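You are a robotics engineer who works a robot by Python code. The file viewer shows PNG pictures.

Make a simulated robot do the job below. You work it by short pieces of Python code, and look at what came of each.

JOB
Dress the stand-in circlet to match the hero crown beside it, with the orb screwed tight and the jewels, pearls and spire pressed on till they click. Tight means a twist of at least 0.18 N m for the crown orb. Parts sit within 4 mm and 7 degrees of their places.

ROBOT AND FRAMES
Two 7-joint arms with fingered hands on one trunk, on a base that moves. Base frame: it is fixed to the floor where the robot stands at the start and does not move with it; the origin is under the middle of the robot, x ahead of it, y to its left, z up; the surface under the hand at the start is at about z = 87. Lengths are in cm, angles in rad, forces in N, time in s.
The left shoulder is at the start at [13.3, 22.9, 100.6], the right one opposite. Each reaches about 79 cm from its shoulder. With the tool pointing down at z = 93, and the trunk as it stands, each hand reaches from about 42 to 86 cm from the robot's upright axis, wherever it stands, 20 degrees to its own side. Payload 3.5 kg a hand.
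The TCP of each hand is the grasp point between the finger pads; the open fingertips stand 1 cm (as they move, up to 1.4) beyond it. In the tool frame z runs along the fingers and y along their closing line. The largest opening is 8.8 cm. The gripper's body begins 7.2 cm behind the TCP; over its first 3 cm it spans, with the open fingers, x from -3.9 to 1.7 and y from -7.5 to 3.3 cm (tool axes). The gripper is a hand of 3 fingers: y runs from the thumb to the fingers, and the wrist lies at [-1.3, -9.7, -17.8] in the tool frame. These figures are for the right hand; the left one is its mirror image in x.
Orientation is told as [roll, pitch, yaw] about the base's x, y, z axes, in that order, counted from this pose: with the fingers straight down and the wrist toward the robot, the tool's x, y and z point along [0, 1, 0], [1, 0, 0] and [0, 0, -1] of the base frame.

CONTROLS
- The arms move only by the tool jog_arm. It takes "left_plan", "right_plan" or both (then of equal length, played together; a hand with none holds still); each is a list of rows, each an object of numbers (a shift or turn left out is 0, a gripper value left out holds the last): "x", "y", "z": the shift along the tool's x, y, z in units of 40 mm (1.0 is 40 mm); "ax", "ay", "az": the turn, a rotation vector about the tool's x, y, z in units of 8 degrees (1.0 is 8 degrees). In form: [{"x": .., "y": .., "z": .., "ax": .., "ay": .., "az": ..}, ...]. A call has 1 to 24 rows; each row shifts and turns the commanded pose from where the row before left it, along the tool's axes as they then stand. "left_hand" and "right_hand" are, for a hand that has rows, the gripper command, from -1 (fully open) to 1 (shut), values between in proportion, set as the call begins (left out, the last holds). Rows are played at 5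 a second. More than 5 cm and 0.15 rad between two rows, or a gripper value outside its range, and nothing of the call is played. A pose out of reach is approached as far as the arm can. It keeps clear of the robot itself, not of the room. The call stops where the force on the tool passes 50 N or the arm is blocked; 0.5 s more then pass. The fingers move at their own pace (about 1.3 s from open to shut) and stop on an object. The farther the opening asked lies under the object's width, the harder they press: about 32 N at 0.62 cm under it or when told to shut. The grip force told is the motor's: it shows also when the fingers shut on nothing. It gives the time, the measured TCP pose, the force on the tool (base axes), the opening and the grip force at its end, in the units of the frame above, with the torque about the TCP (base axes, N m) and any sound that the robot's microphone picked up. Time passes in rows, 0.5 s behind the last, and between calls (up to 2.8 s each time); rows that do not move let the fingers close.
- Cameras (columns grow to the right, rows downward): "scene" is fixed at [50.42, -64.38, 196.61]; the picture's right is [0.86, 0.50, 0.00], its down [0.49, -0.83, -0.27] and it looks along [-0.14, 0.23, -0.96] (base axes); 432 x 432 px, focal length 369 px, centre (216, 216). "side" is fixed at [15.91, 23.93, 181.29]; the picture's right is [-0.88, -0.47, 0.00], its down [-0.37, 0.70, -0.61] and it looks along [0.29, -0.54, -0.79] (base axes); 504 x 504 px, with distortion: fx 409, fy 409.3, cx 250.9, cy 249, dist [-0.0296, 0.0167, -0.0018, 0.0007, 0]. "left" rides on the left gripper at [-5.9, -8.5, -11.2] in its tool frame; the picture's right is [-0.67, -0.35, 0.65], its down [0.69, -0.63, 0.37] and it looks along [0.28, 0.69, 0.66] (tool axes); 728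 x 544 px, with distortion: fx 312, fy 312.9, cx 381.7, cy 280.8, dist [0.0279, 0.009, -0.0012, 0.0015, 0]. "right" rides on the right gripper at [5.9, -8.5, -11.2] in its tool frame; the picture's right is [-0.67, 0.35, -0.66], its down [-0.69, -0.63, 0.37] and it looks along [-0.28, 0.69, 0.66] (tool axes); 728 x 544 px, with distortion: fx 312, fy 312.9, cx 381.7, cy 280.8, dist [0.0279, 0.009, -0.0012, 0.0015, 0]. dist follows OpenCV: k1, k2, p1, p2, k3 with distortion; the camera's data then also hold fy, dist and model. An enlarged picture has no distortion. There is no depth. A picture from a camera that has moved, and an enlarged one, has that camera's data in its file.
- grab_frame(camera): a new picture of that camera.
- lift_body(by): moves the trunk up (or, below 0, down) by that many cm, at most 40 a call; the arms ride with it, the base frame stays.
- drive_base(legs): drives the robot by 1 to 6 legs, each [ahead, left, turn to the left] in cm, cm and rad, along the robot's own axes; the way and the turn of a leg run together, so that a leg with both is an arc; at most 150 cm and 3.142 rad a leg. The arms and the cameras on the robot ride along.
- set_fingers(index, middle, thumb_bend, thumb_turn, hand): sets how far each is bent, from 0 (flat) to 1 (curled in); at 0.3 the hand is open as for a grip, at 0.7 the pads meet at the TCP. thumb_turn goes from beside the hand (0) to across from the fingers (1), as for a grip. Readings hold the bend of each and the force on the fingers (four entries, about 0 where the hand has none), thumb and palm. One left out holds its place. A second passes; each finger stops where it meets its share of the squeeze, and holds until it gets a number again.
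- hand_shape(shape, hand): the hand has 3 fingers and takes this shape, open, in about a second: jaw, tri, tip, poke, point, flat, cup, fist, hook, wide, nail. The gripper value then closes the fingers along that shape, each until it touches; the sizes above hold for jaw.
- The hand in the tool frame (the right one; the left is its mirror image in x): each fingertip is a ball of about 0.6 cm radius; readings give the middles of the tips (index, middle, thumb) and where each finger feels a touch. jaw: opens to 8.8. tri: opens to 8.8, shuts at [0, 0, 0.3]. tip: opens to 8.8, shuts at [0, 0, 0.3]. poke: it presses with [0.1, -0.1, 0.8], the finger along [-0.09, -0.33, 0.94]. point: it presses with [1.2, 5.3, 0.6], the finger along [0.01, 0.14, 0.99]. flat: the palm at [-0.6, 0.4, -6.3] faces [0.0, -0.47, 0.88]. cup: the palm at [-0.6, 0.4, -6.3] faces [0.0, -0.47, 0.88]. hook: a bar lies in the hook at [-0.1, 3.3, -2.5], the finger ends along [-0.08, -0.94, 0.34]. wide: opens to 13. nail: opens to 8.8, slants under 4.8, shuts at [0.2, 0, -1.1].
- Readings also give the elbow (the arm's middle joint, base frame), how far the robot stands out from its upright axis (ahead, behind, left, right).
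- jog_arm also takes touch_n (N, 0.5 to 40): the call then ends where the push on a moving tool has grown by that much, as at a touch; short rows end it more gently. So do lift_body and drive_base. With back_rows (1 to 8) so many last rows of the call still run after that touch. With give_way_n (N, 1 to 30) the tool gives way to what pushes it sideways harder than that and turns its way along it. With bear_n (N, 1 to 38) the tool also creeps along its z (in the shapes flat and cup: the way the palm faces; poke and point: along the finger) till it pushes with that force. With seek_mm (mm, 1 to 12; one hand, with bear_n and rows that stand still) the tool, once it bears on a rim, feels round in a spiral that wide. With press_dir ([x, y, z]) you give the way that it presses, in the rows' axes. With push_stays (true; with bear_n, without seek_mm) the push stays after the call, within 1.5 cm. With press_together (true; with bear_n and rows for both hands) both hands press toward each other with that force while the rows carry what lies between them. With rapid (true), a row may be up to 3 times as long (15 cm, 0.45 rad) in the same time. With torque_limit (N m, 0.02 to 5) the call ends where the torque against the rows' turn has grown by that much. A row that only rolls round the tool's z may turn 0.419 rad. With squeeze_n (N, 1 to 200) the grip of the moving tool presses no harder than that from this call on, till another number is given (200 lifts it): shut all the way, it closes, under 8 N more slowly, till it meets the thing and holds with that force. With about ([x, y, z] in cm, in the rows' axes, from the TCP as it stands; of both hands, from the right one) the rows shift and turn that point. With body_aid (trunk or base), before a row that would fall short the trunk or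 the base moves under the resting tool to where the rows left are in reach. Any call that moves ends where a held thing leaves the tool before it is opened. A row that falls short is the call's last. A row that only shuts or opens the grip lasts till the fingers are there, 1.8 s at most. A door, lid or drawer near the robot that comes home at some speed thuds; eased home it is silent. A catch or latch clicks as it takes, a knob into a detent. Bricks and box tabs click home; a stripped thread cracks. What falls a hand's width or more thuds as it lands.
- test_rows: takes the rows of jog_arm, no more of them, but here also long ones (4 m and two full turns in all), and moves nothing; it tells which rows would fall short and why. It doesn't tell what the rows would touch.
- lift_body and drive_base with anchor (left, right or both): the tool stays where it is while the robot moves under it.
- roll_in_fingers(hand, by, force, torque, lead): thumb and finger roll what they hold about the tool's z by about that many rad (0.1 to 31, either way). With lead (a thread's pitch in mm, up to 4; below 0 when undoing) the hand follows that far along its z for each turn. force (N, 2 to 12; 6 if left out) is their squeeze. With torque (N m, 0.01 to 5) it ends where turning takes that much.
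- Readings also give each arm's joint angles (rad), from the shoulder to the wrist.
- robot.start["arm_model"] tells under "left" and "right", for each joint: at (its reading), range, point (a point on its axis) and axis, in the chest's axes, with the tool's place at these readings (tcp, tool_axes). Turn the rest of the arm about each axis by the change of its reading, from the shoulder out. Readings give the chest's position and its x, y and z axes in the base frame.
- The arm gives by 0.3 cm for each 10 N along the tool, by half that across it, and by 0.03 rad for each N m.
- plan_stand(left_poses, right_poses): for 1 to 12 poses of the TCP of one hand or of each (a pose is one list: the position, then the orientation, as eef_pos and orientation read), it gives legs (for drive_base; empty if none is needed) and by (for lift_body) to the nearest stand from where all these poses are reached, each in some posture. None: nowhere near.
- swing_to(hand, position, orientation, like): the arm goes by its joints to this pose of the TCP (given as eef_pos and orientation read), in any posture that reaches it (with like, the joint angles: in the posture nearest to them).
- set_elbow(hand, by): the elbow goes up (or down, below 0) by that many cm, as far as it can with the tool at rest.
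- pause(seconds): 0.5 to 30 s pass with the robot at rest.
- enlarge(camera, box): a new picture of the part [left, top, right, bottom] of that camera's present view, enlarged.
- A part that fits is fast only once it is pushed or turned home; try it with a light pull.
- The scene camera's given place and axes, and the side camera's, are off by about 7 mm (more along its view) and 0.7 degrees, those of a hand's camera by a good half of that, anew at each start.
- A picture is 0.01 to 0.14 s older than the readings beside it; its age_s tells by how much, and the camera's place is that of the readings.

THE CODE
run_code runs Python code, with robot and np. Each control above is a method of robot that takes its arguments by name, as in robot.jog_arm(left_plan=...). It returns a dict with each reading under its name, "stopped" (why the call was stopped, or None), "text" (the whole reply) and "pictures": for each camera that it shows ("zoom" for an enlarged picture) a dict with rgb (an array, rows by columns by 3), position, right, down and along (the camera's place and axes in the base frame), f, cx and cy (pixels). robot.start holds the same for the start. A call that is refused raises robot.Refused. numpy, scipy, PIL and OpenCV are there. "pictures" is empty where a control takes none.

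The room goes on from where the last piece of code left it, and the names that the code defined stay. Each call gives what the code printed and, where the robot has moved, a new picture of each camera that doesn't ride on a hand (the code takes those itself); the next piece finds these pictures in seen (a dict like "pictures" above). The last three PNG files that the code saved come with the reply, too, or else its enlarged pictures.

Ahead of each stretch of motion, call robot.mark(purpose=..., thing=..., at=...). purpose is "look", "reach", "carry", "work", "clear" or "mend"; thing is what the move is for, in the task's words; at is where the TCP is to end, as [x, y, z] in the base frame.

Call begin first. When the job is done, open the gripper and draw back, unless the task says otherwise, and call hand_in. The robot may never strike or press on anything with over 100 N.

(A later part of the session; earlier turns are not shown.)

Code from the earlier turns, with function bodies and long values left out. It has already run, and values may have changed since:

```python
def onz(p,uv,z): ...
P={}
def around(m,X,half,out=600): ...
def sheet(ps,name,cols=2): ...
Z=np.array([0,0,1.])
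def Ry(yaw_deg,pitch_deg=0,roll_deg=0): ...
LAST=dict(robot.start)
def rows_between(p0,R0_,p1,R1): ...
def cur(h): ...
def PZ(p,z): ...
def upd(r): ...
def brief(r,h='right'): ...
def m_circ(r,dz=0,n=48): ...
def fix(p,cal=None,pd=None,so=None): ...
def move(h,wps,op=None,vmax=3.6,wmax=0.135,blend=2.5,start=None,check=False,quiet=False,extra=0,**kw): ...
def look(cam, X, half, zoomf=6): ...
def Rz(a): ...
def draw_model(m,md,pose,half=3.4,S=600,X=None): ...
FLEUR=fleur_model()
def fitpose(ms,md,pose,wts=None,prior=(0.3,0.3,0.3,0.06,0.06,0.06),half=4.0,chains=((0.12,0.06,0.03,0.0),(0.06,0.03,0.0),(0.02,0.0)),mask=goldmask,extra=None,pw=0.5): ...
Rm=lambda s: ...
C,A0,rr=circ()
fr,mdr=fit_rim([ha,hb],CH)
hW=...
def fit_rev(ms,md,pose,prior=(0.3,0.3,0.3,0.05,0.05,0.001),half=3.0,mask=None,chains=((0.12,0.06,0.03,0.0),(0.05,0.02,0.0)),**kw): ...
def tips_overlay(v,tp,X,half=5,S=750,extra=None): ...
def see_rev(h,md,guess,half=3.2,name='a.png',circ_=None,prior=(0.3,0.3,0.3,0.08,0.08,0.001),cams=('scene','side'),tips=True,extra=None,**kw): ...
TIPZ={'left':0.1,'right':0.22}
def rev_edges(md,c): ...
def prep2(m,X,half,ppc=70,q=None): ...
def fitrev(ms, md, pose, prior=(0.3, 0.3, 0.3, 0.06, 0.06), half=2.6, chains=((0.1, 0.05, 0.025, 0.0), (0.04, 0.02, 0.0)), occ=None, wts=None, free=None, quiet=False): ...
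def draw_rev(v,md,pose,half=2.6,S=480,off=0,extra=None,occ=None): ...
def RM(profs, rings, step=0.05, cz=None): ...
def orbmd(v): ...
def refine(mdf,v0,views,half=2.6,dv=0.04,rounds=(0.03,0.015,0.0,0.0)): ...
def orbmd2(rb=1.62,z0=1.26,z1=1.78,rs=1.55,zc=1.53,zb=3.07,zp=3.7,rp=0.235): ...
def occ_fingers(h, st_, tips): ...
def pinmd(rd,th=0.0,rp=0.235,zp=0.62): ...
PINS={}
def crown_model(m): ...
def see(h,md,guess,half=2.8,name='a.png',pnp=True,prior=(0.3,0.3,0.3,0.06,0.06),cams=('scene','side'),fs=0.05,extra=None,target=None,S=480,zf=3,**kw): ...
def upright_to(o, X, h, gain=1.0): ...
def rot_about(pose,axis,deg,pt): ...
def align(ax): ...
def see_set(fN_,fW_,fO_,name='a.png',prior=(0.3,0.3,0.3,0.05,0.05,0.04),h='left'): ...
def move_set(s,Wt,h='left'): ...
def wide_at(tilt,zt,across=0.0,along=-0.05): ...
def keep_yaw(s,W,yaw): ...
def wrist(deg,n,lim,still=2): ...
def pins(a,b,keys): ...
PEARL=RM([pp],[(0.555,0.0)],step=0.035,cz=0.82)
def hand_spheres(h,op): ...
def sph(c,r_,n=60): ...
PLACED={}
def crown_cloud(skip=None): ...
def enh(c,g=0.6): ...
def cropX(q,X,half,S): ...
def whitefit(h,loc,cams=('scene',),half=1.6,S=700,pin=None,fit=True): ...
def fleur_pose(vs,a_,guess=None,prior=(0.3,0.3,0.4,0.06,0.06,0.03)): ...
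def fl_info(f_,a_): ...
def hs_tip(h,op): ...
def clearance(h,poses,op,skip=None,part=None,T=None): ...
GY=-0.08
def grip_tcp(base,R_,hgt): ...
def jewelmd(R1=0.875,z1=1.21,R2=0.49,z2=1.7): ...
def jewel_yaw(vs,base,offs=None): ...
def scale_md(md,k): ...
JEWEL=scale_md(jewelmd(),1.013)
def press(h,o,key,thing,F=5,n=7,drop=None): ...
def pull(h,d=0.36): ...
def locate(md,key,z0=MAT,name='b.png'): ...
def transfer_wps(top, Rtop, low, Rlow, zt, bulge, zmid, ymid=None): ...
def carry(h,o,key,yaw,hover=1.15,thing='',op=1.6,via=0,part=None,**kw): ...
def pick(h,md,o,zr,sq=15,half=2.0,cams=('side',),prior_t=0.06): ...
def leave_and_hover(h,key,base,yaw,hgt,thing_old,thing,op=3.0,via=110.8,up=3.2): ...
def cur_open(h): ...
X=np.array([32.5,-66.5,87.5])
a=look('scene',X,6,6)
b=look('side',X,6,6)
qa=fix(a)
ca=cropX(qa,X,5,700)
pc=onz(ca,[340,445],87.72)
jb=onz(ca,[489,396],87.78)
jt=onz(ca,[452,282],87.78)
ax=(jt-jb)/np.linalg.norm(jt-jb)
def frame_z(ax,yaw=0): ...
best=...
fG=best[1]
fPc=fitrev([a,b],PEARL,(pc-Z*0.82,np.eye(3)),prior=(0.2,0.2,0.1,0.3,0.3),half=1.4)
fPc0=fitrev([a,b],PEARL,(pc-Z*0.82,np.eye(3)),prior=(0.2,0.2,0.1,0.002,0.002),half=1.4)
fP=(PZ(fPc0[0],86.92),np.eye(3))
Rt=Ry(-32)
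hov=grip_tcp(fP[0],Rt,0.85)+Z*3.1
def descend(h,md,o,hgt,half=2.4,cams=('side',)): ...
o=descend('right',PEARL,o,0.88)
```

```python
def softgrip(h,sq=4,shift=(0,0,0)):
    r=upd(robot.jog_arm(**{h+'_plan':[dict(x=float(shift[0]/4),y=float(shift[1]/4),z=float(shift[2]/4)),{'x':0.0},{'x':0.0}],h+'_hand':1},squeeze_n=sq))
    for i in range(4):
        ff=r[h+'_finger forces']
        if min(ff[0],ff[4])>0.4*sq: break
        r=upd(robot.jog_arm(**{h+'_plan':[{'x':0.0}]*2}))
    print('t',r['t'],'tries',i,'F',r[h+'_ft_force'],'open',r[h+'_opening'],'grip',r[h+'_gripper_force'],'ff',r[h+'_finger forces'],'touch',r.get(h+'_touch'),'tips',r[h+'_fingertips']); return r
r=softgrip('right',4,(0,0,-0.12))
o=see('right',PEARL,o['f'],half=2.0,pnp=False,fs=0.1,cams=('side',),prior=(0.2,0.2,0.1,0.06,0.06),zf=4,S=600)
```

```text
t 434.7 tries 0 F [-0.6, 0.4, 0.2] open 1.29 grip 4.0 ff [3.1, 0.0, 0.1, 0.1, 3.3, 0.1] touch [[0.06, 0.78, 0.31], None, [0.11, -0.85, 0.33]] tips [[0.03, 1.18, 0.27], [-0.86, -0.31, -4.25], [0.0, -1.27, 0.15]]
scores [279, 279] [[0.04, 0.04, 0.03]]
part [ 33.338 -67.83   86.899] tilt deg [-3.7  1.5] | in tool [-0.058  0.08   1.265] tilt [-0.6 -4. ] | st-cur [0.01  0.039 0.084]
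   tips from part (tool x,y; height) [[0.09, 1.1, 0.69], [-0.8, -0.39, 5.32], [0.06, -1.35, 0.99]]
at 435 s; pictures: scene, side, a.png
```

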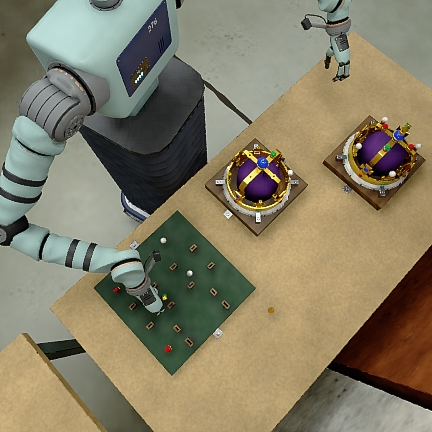

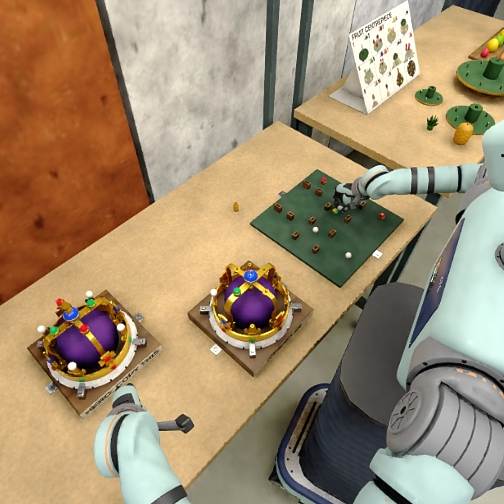

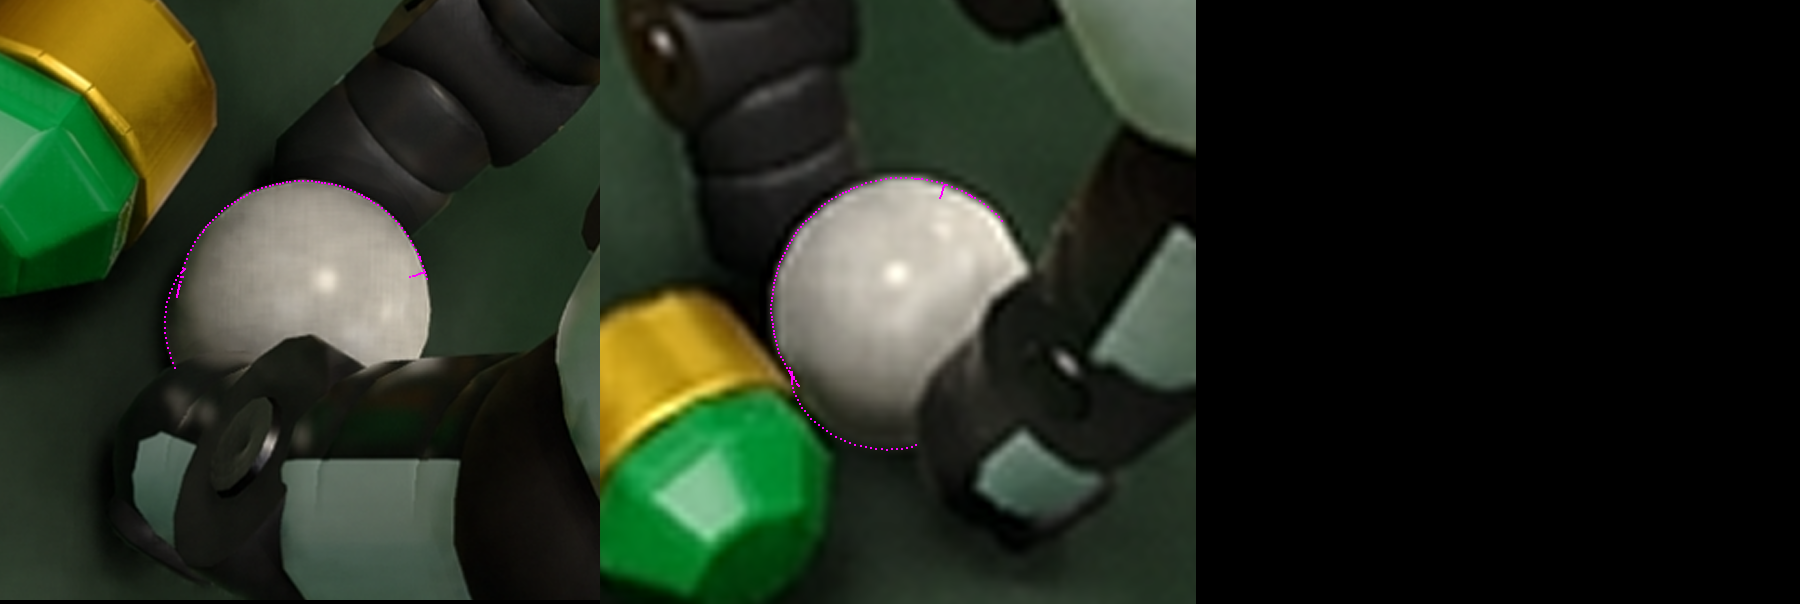

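```python
def upright_tool(o,md):
    c=o['f'][0]+o['f'][1][:,2]*md['cz']; st_=o['st']; o['f']=(c-Z*md['cz'],np.eye(3)); o['tool']=(st_[1].T@(o['f'][0]-st_[0]),st_[1].T,'tool'); return o
o=upright_tool(o,PEARL); print(o['tool'][0])
r=carry('right',o,'p315',30,hover=1.1,thing='pearl',via=103.5)
def see_pearl(key,o,h='right',cams=('scene','side'),tilt=0.002):
    return see(h,PEARL,o['tool'],half=2.0,target=PINS[key],extra=m_circ(0.09,0.57,16)[0]+PINS[key],prior=(0.2,0.2,0.2,tilt,tilt),zf=4,S=500,cams=cams)
if not r['stopped']: o=see_pearl('p315',o)
```

```text
[-0.068  0.023  1.267]
0 17 [26.7, 26.4, 24.7, 23.4, 22.2, 21.2, 20.5, 19.5, 17.2, 14.2, 11.3, 8.7, 6.4, 4.4, 3.3, 2.6, 2.3]
t 439.1 stopped: None | pos [44.61, -29.13, 99.8] rpy [-0.29 -0.23 29.62] F [0.0, 0.2, 0.3] T [-0.01, 0.02, 0.01] open 0.95 grip 4.1
    right_touch : [[0.03, 0.74, 0.42], None, [0.19, -0.83, 0.3]]
    right joints allow a turn about the tool's z of : [1.396, -4.887]
   rows 17 err [0.019 0.064 0.097] deg [-0.13 -0.34 -0.38] q [0.62, 0.593, -0.744, 1.939, 1.014, -1.55, 0.984] tips [[0.03, 1.18, 0.27], [-0.8, -0.33, -4.62], [-0.04, -1.19, 0.29]]
[5.0, 0.0, 0.0, 0.0, 4.8, 0.0] [[0.03, 0.74, 0.42], None, [0.19, -0.83, 0.3]]
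pnp [ 0.023 -0.077  0.062] [1.4 0.8 0.4] n 1968 score 932
scores [251, 251] [[-0.04, 0.07, 0.03]]
part [ 44.659 -29.188  98.553] tilt deg [-0.4  0.1] | in tool [-0.059  0.057  1.332] tilt [ 0.2 -0. ] | st-cur [-0.037 -0.035  0.084]
   tips from part (tool x,y; height) [[0.09, 1.12, 0.84], [-0.74, -0.39, 5.73], [0.02, -1.25, 0.82]] OFF [0.013 0.053 1.117]
at 439 s; pictures: scene, side, a.png
```

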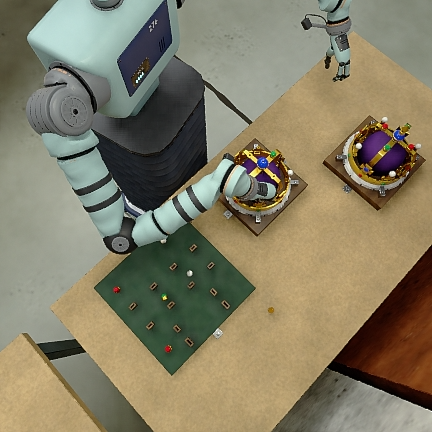

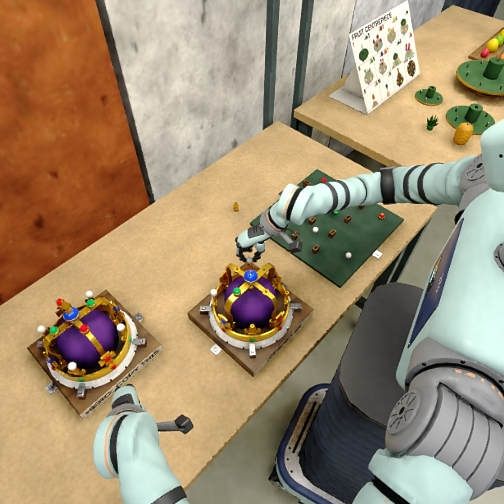

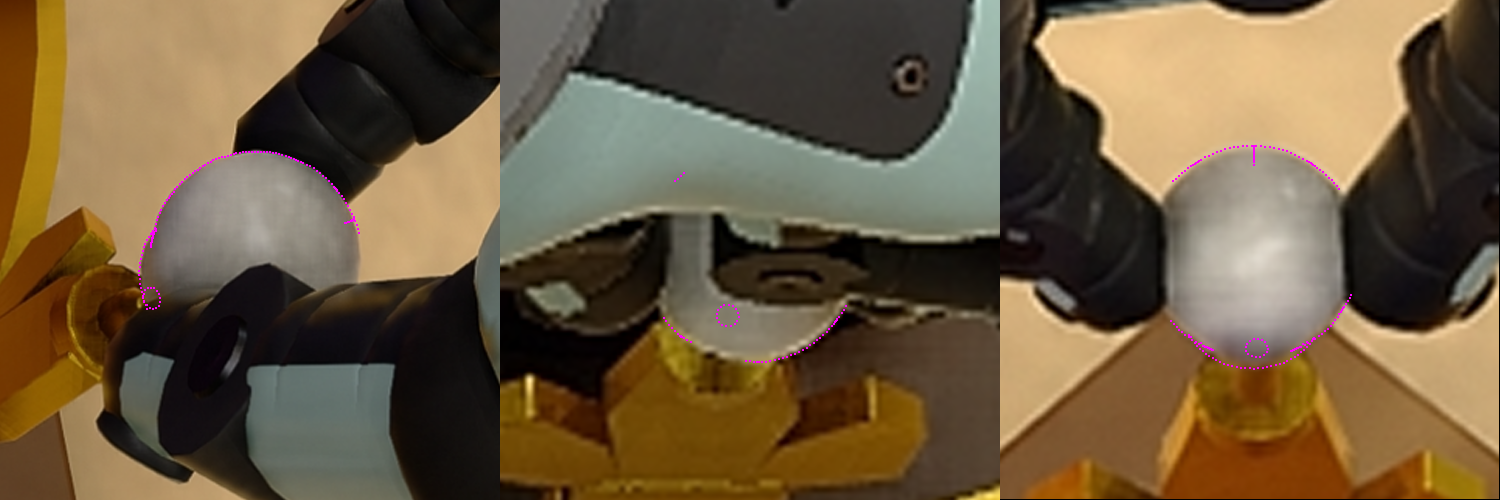

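```python
def press(h,o,key,thing,F=5,n=7,sq=6):
    p,R=cur(h); off=o['f'][0]-PINS[key]
    robot.mark(purpose='work',thing=thing,at=[float(x) for x in p-off])
    d=np.array([-off[0],-off[1],-max(0,off[2]-0.85)])
    r=upd(robot.jog_arm(**{h+'_plan':[rows_between(p,R,p+d,R)]+[{'x':0.0}]*n},bear_n=F,squeeze_n=sq)); brief(r,h); print('sank',p[2]-cur(h)[0][2],'of',off[2],r[h+'_finger forces'],r[h+'_fingertips']); return r
r=press('right',o,'p315','pearl',F=3.5,n=8)
o=see_pearl('p315',o)
```

```text
t 441.2 stopped: None | pos [44.58, -29.18, 98.58] rpy [-0.29 -0.29 29.62] F [-0.5, -0.9, 2.8] T [0.01, -0.04, -0.01] open 0.87 grip 6.2
    left_mean force : [0.12, 0.1, -0.06]
    right_mean force : [0.0, -0.1, 0.89]
    right_touch : [[0.06, 0.85, 0.44], None, [0.05, -0.79, 0.33]]
    right joints allow a turn about the tool's z of : [1.396, -4.712]
    heard : snap
sank 1.2199999999999989 of 1.1167319304540229 [7.1, 0.0, 0.0, 0.0, 6.5, 0.1] [[0.07, 1.07, 0.42], [-0.8, -0.27, -4.87], [0.09, -1.24, 0.33]]
pnp [ 0.082 -0.112  0.057] [3.1 2.7 1.5] n 1919 score 866
scores [245, 245] [[-0.04, 0.06, 0.03]]
part [ 44.696 -29.237  97.414] tilt deg [-0.4  0.1] | in tool [-0.022  0.045  1.301] tilt [ 0.2 -0. ] | st-cur [ 0.059 -0.062  0.135]
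   tips from part (tool x,y; height) [[0.09, 1.02, 0.66], [-0.78, -0.32, 5.95], [0.11, -1.29, 0.75]] OFF [ 0.051  0.005 -0.022]
at 441 s; pictures: scene, side, a.png
```

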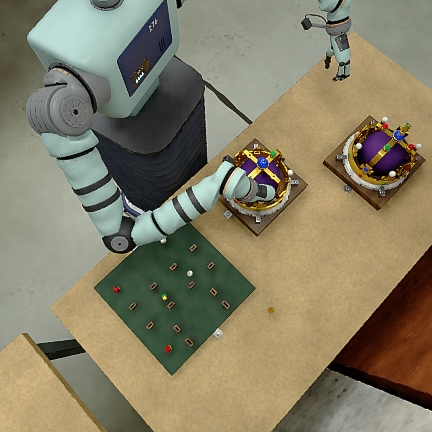

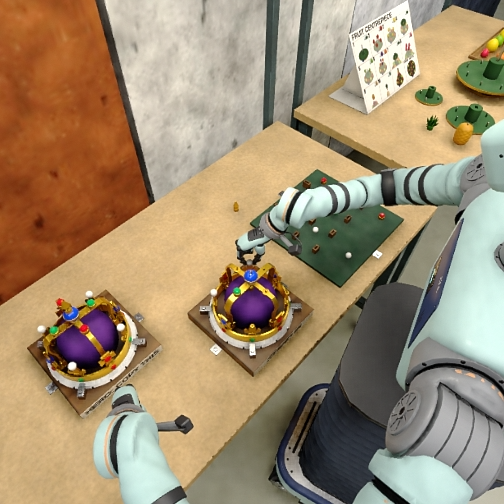

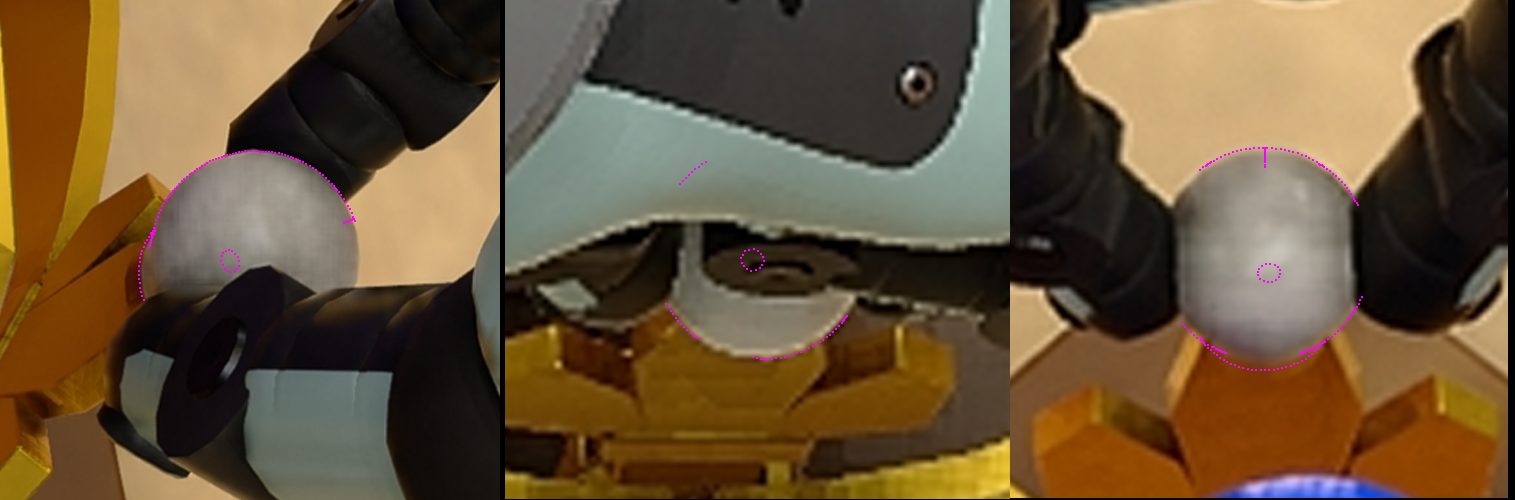

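```python
def pull_fleur(o,a_,h='right'):
    p,R=cur(h); c=o['f'][0]; d=PZ(P['S%d'%a_]-c,0)
    r=upd(robot.jog_arm(**{h+'_plan':[rows_between(p,R,p+Z*0.22,R),rows_between(p,R,p+d+Z*0.18,R),{'x':0.0}]})); print('pull F',r[h+'_ft_force'],r.get('heard'))
    o2=see(h,PEARL,o['tool'],half=2.0,target=PZ(P['S%d'%a_],97.43),prior=(0.2,0.2,0.2,0.002,0.002),zf=4,S=400,name='b.png',quiet=True)
    vs=[o2['m']]+[look(c_,PZ(P['S%d'%a_],95.5),4,6) for c_ in ('scene','side')]
    f_=fitpose(vs,FLEUR,(o2['f'][0]-Z*0.1,Rz(A0+a_+90)),prior=(0.2,0.15,0.3,0.06,0.03,0.03),half=4.0,chains=((0.12,0.06,0.02,0.0),(0.05,0.02,0.0))); fl_info(f_,a_); print('pearl foot - fleur top',o2['f'][0]-f_[0])
    sheet([draw_model(v,FLEUR,f_,3.5,450) for v in vs],'a.png',3); o2['fl']=f_; return o2
o2=pull_fleur(o,315)
```

```text
pull F [0.9, -0.3, -0.7] None
pnp [ 0.027 -0.073  0.143] [-0.4  3.2  0.2] n 1909 score 877
part [ 44.69  -29.479  97.67 ] tilt deg [-0.4  0.1] | in tool [-0.012  0.042  1.344] tilt [ 0.2 -0.1] | st-cur [ 0.04  -0.079  0.204]
   tips from part (tool x,y; height) [[0.08, 1.03, 0.7], [-0.79, -0.31, 5.99], [0.1, -1.28, 0.8]] OFF [-0.058  0.024  0.24 ]
scores [391, 390]
fleur 315 top (radial,tang,z) [-0.018 -0.098  4.188] foot [-0.001  0.022 -1.491] lean [-0.2 -1.2]
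pearl foot - fleur top [ 0.035  0.058 -0.036]
at 442 s; pictures: scene, side, b.png, a.png
```

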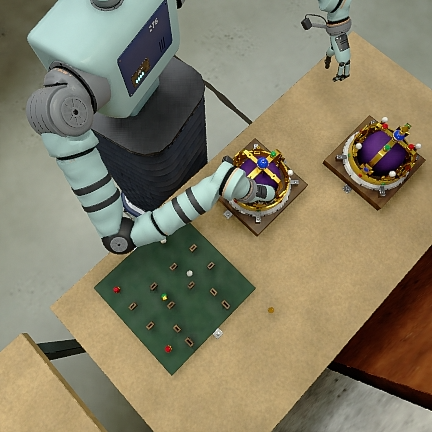

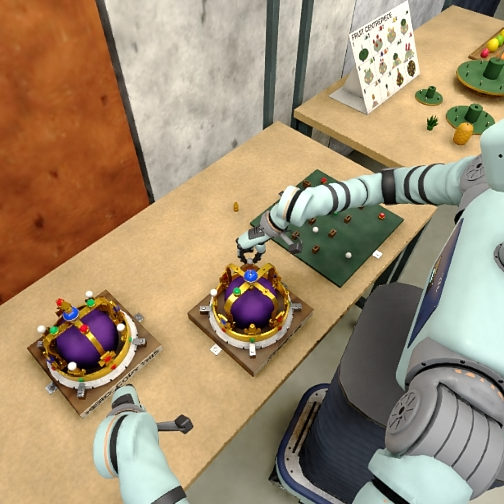

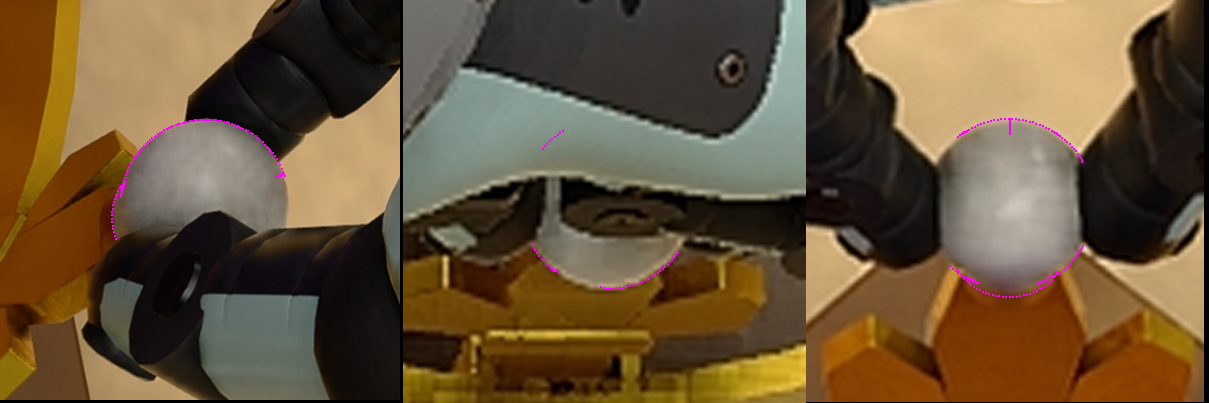

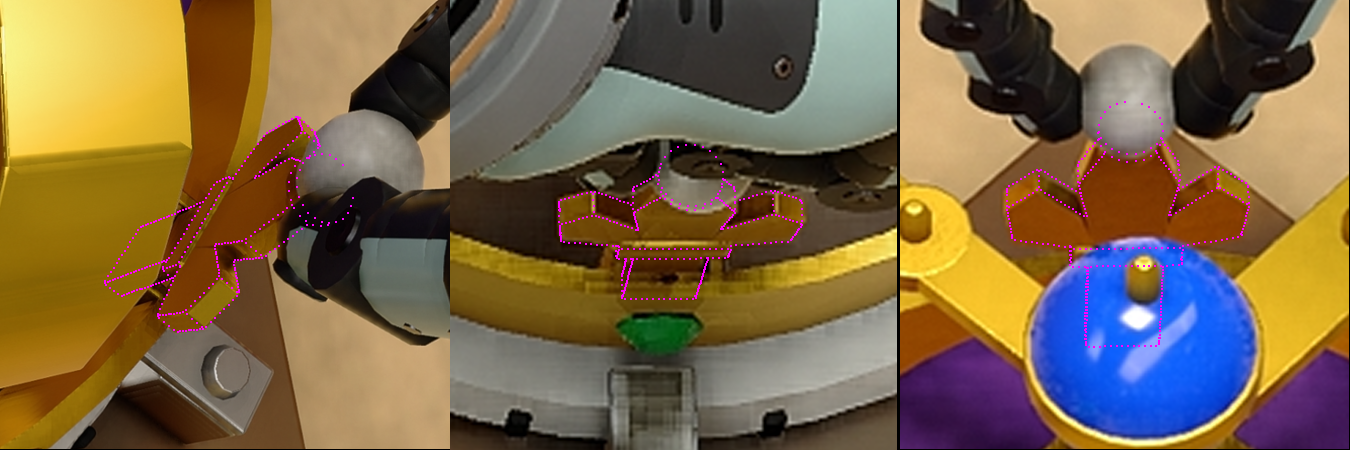

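```python
import inspect
print(cur('right'))
```

```text
(array([ 44.6 , -29.41,  98.81]), array([[-0.494,  0.869,  0.007],
       [ 0.869,  0.494, -0.002],
       [-0.005,  0.005, -1.   ]]))
at 442 s; pictures: none, as the robot has not moved
```

```python
L_={}; ims=[]
for k,md in (('R2',JEWEL),('R1',JEWEL),('pB',PEARL),('pA',PEARL)):
    try:
        f_,i_=locate(md,k,86.92); L_[k]=f_; ims+=i_
        print('   yaw',np.degrees(np.arctan2(f_[1][1,0],f_[1][0,0])).round(1))
    except Exception as ex: print(k,ex)
sheet(ims,'a.png',4)
from PIL import Image
v=[look(c,np.array([34,-64,88.]),16,4) for c in ('scene','side')]
ii=[Image.fromarray(x['rgb']).resize((700,700)) for x in v]
sheet(ii,'b.png',2)
```

```text
scores [991, 991] []
R2 [ 42.507 -76.989  86.889] moved [-0.015 -0.055]
   yaw 13.4
scores [1089, 1089] []
R1 [ 20.82  -70.862  86.892] moved [-0.115  0.014]
   yaw 9.5
scores [453, 453] []
pB [ 36.685 -56.026  86.93 ] moved [ 0.012 -0.002]
   yaw 0.0
scores [317, 317] []
pA [ 24.649 -51.6    86.923] moved [ 0.019 -0.013]
   yaw -0.0
at 442 s; pictures: a.png, b.png
```

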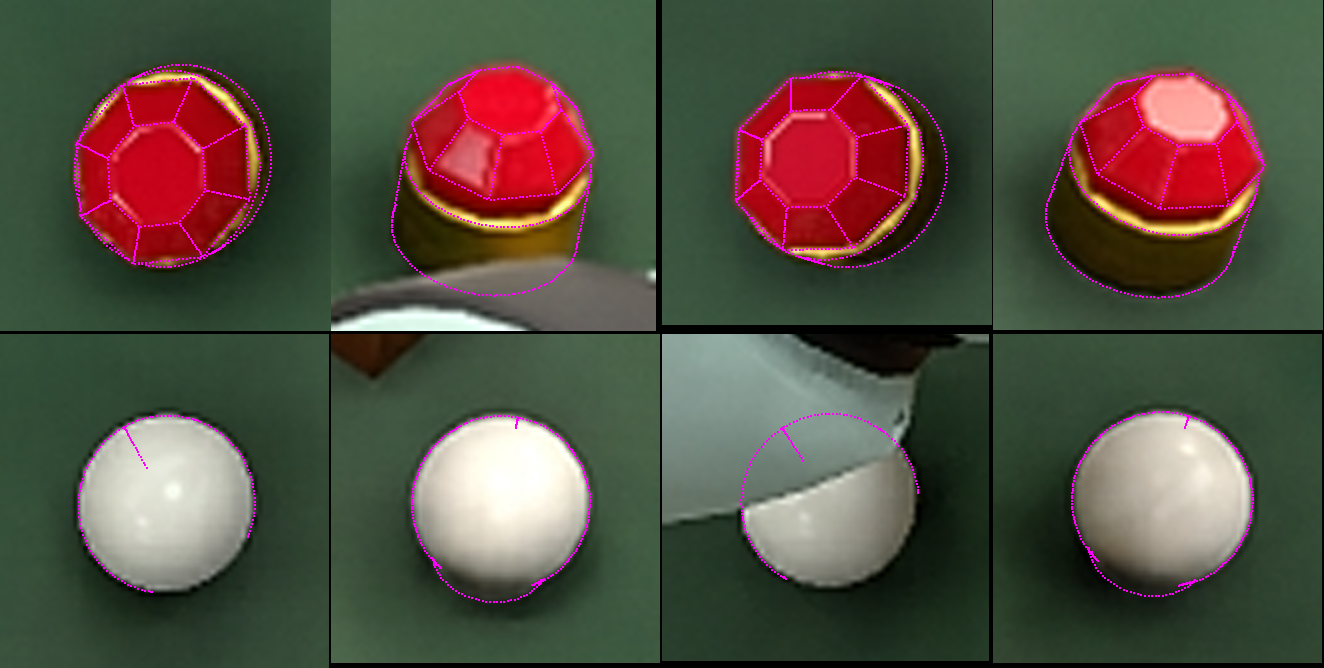

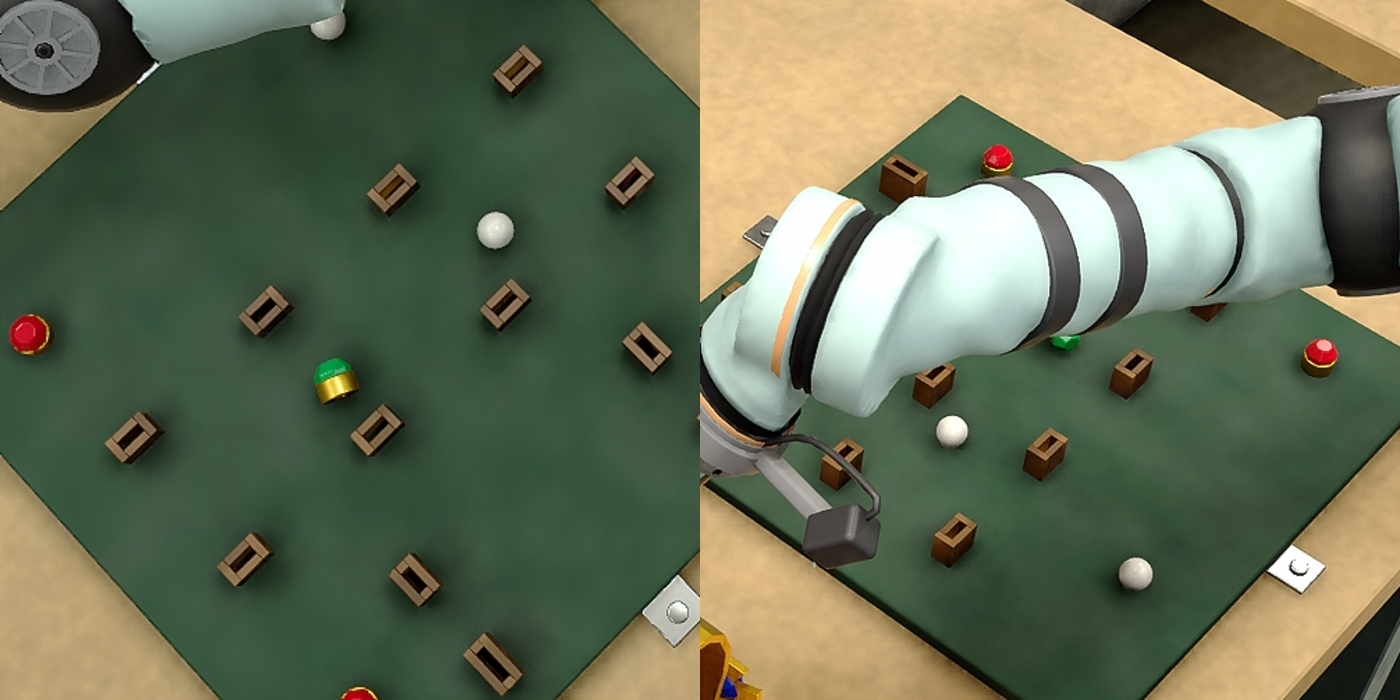

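```python
print(fr[0], np.degrees(np.arctan2(fr[1][1,0],fr[1][0,0])), hW[0], np.degrees(np.arctan2(hW[1][1,0],hW[1][0,0])))
hc=PZ(fr[0],0)
ims=[]
for k in ('g-','g+','r+','r-'):
    X=PINS[k]-PZ(C,0)+hc
    vs=[look(c,X+Z*0.8,2.6,6) for c in ('scene','side')]
    f_=fitrev(vs,scale_md(RM([[(0.885,0),(0.885,0.91)]],[(0.89,0.02),(0.885,0.9)],step=0.035,cz=0.85),1.013),(X,np.eye(3)),prior=(0.3,0.3,0.1,0.002,0.002),half=1.6,quiet=True)
    R_=jewel_yaw(vs,f_[0]); f_=fitrev(vs,JEWEL,(f_[0],R_),prior=(0.3,0.3,0.1,0.002,0.002),half=1.6,quiet=True)
    print(k,f_[0]-X,np.degrees(np.arctan2(f_[1][1,0],f_[1][0,0])).round(1)); ims+=[draw_rev(v,JEWEL,f_,1.6,300) for v in vs]
X=PINS['g+']; vs=[look(c,X+Z*0.8,2.6,6) for c in ('scene','side')]
R_=jewel_yaw(vs,X); f_=fitrev(vs,JEWEL,(X,R_),prior=(0.3,0.3,0.1,0.002,0.002),half=1.6,quiet=True)
print('mine',f_[0]-X,np.degrees(np.arctan2(f_[1][1,0],f_[1][0,0])).round(1)); ims+=[draw_rev(v,JEWEL,f_,1.6,300) for v in vs]
sheet(ims,'a.png',4)
```

```text
[69.033  4.612 93.559] -0.05818150139579976 [ 69.008   4.633 102.759] 75.24077904036783
g- [-0.044 -0.064  0.05 ] 29.5
g+ [-0.053 -0.014  0.01 ] 30.5
r+ [ 0.034 -0.006  0.014] 29.0
r- [0.023 0.009 0.015] 29.0
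mine [-0.042  0.04   0.035] 0.8
at 442 s; pictures: a.png
```

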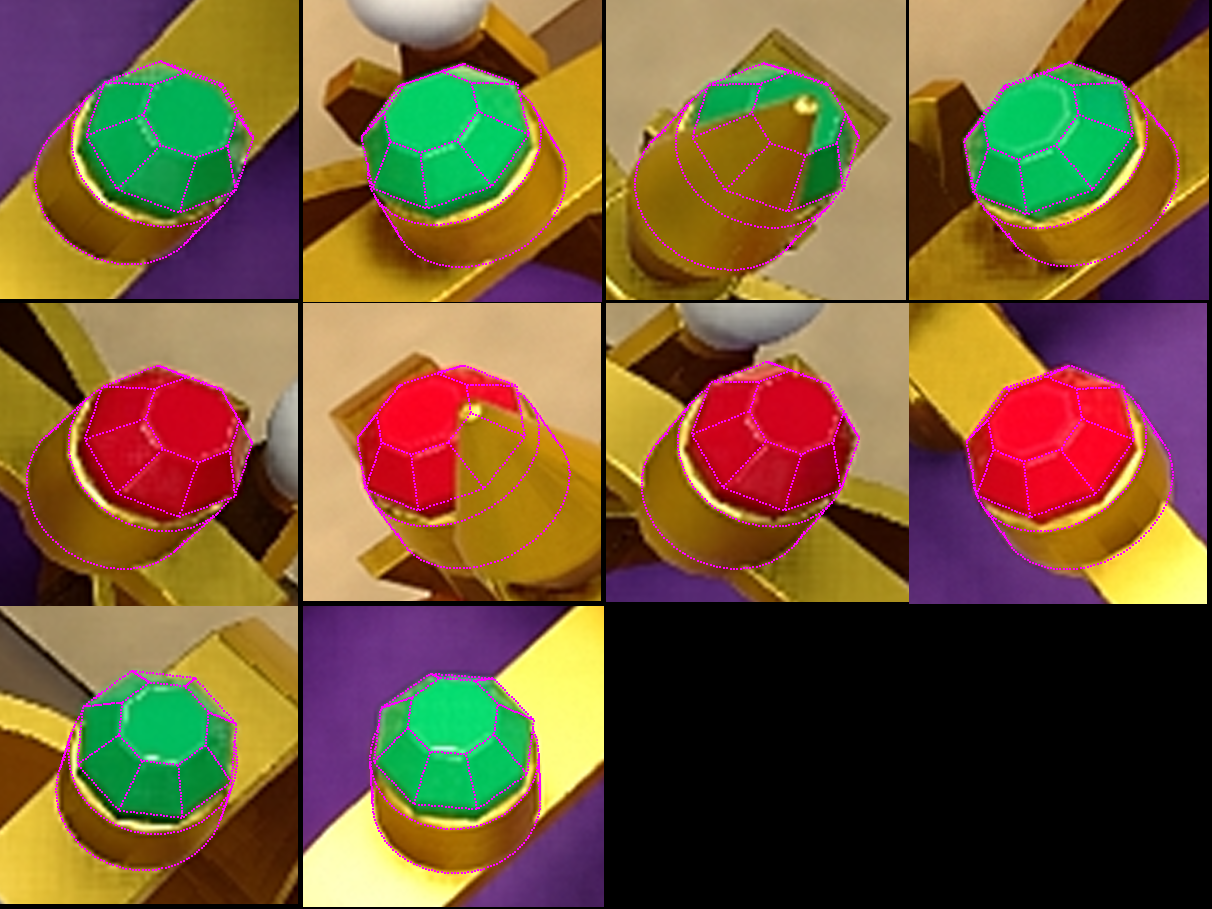

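```python
p,R=cur('right')
robot.mark(purpose='work',thing='pearl on its fleur',at=[float(x) for x in p-Z*0.3])
r=upd(robot.jog_arm(right_plan=[rows_between(p,R,p-Z*0.3+np.array([0.03,0,0]),R),{'x':0.0}])); brief(r)
PLACED['p315']=1; PINS['p315']=PZ(P['S315'],97.44)
r=leave_and_hover('right','p315',L_['R2'][0],0,0.87,'pearl','red jewel',op=3.0,via=103.5)
o=see('right',JEWEL,L_['R2'],half=2.4,pnp=False,fs=0.3,prior=(0.05,0.05,0.02,0.002,0.002),zf=4,S=500)
```

```text
t 442.4 stopped: None | pos [44.73, -29.48, 98.79] rpy [-0.17 -0.29 29.62] F [-0.5, 0.5, -0.4] T [0.04, -0.02, 0.03] open 0.87 grip 6.1
    right_touch : [[0.1, 0.79, 0.38], None, [0.06, -0.8, 0.26]]
    right joints allow a turn about the tool's z of : [1.396, -4.712]
0 18 [2.4, 3.2, 5.1, 7.8, 10.5, 13.3, 16.1, 19.2, 22.3, 24.9, 26.8, 28.6, 30.3, 32.2, 34.2, 36.4, 37.8, 38.6]
released 3.0 [0.1, 0.0, 0.1, 0.0, 0.0, 0.1] None
t 448.4 stopped: None | pos [42.97, -76.7, 91.31] rpy [0.4  0.4  0.57] F [0.2, 0.3, 0.5] T [-0.01, 0.01, 0.01] open 3.03 grip 0.1
    right joints allow a turn about the tool's z of : [2.618, -0.873]
   rows 18 err [ 0.383  0.289 -0.069] deg [0.4  0.4  0.57] q [0.108, 1.061, -0.157, 1.258, 1.492, -0.873, -0.037] tips [[0.04, 2.08, 0.39], [-0.79, -0.45, -3.93], [0.01, -2.2, 0.27]]
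scores [981, 980] [[-0.09, -0.09, 0.0]]
part [ 42.51  -77.001  86.863] tilt deg [-0.1  0.1] | in tool [-0.197 -0.358  4.432] tilt [ 0.5 -0.4] | st-cur [-0.079 -0.131 -0.015]
   tips from part (tool x,y; height) [[0.24, 2.44, 3.81], [-0.59, -0.09, 8.14], [0.21, -1.84, 3.96]]
at 448 s; pictures: scene, side, a.png
```

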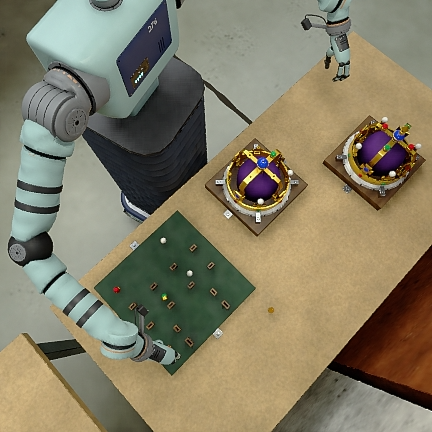

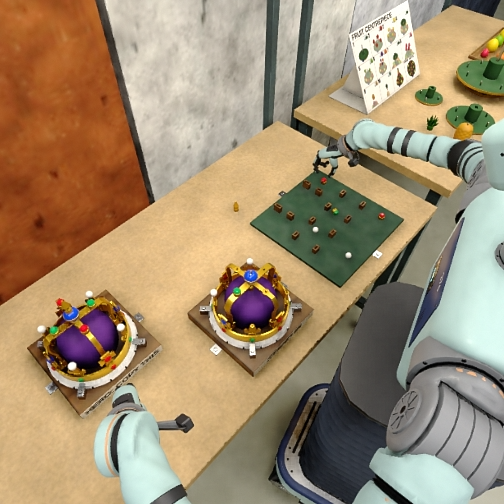

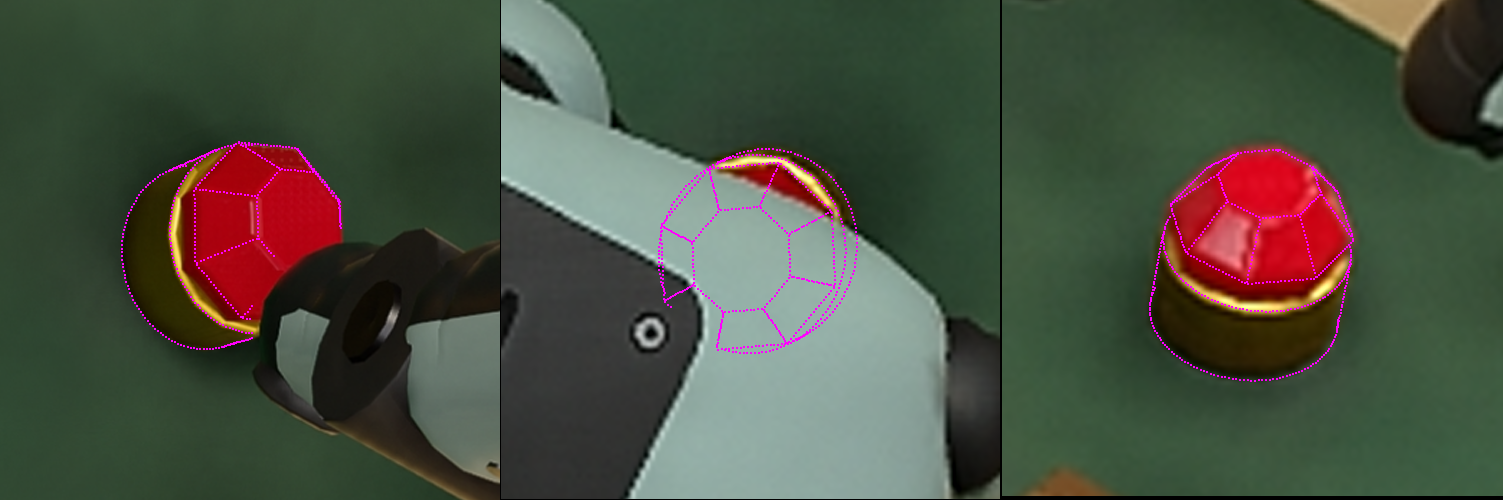

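```python
vs=[look(c_,PZ(P['S315'],95.8),4.5,6) for c_ in ('scene','side')]
f_=fitpose(vs,FLEUR,(PZ(P['S315'],97.43),Rz(A0+315+90)),prior=(0.2,0.15,0.3,0.06,0.03,0.03),half=4.0,chains=((0.12,0.06,0.02,0.0),(0.05,0.02,0.0))); fl_info(f_,315)
fp=fitrev(vs,PEARL,(f_[0],np.eye(3)),prior=(0.2,0.2,0.2,0.002,0.002),half=1.6,quiet=True); print('pearl',fp[0],fp[0]-PINS['p315'])
sheet([draw_model(v,FLEUR,f_,3.5,450) for v in vs],'b.png',3)
o=descend('right',JEWEL,o,0.87)
```

```text
scores [303, 301]
fleur 315 top (radial,tang,z) [ 0.035 -0.062  3.928] foot [-0.101  0.04  -1.75 ] lean [ 1.4 -1. ]
pearl [ 44.712 -29.508  97.459] [-0.036 -0.005  0.019]
touch None F [-0.3, 0.1, -0.1] tips [[0.04, 2.08, 0.39], [-0.79, -0.45, -3.93], [0.01, -2.2, 0.27]]
part [ 42.512 -76.992  86.864] tilt deg [-0.1  0.2] | in tool [ 0.227 -0.046  1.265] tilt [ 0.6 -0.4] | st-cur [-0.073 -0.038 -0.023]
   tips from part (tool x,y; height) [[-0.19, 2.13, 0.64], [-1.02, -0.4, 4.97], [-0.22, -2.15, 0.79]]
at 450 s; pictures: scene, side, b.png, a.png
```

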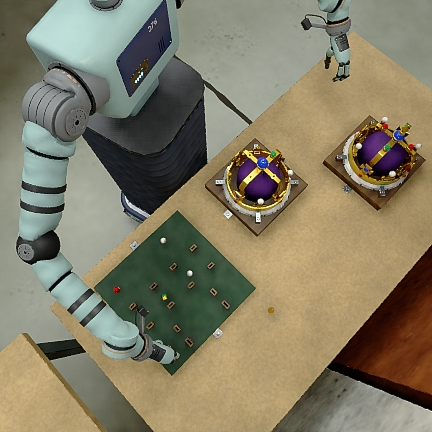

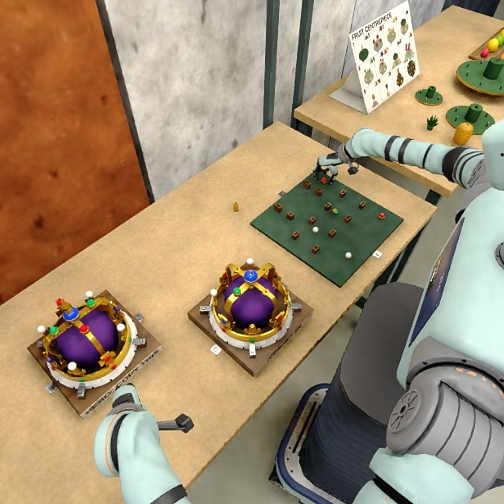

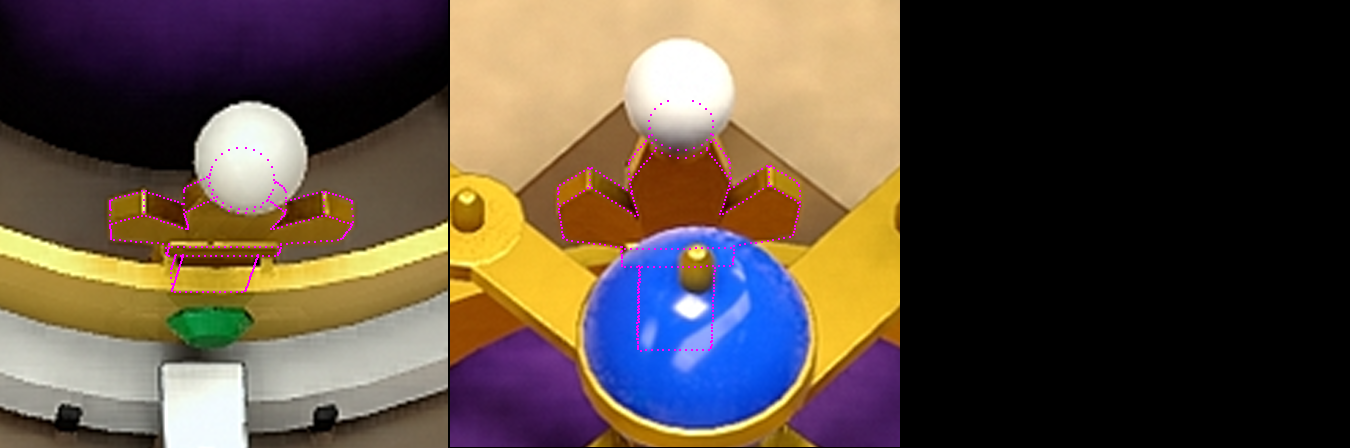

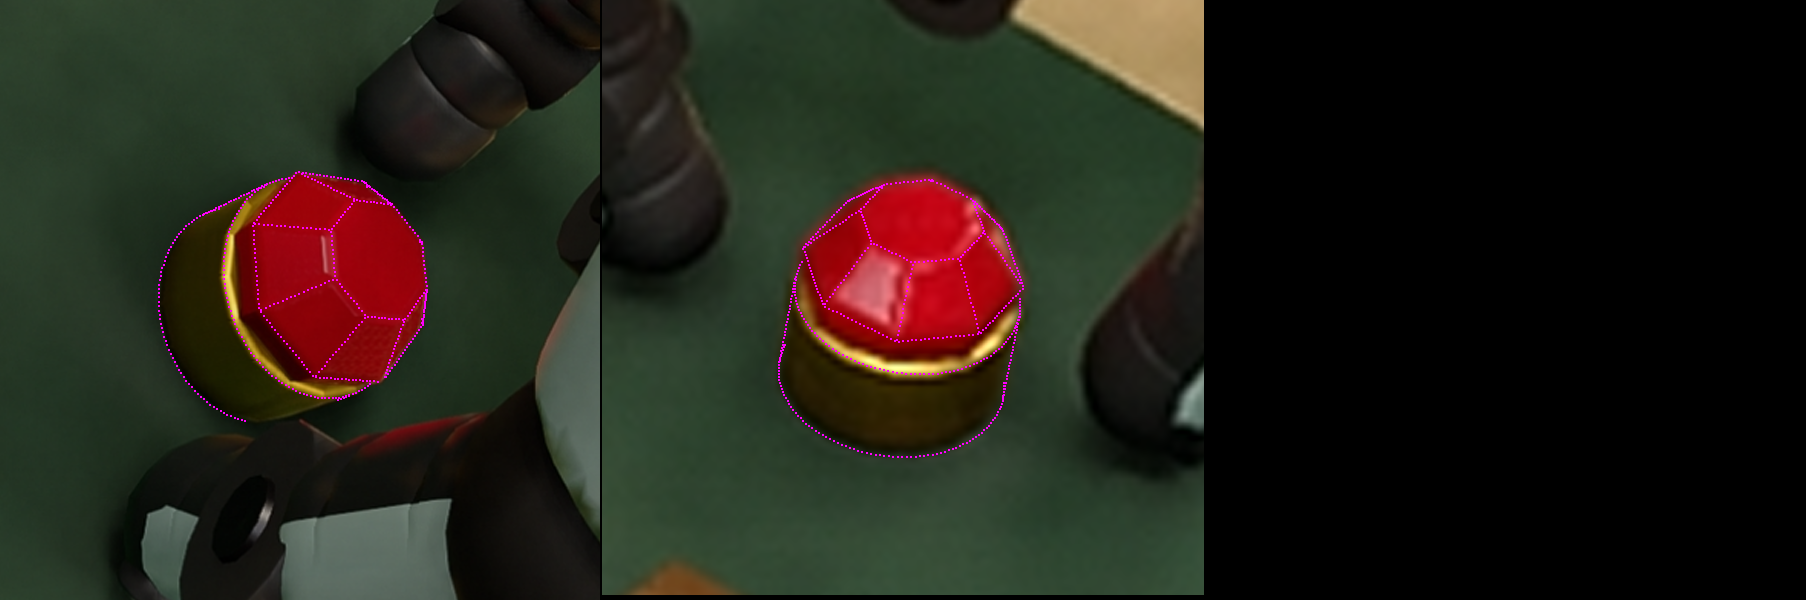

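```python
r=softgrip('right',4,(0.2,0,-0.13))
o=see('right',JEWEL,o['f'],half=2.4,pnp=False,fs=0.1,cams=('side',),prior=(0.15,0.15,0.05,0.03,0.03),zf=4,S=600,quiet=True)
```

```text
t 451.0 tries 0 F [0.4, 0.1, -0.7] open 1.4 grip 4.4 ff [2.5, 0.1, 0.0, 0.1, 2.5, 0.0] touch [[-0.02, 1.06, 0.32], None, [-0.08, -0.68, 0.33]] tips [[0.05, 1.54, 0.27], [-0.77, -0.26, -4.06], [0.04, -1.14, 0.35]]
part [ 42.771 -76.941  86.895] tilt deg [0.  0.8] | in tool [-0.028  0.174  1.322] tilt [ 1.2 -0.2] | st-cur [-0.048 -0.082 -0.062]
   tips from part (tool x,y; height) [[0.08, 1.37, 0.83], [-0.74, -0.43, 5.15], [0.07, -1.31, 0.76]]
at 451 s; pictures: scene, side, a.png
```

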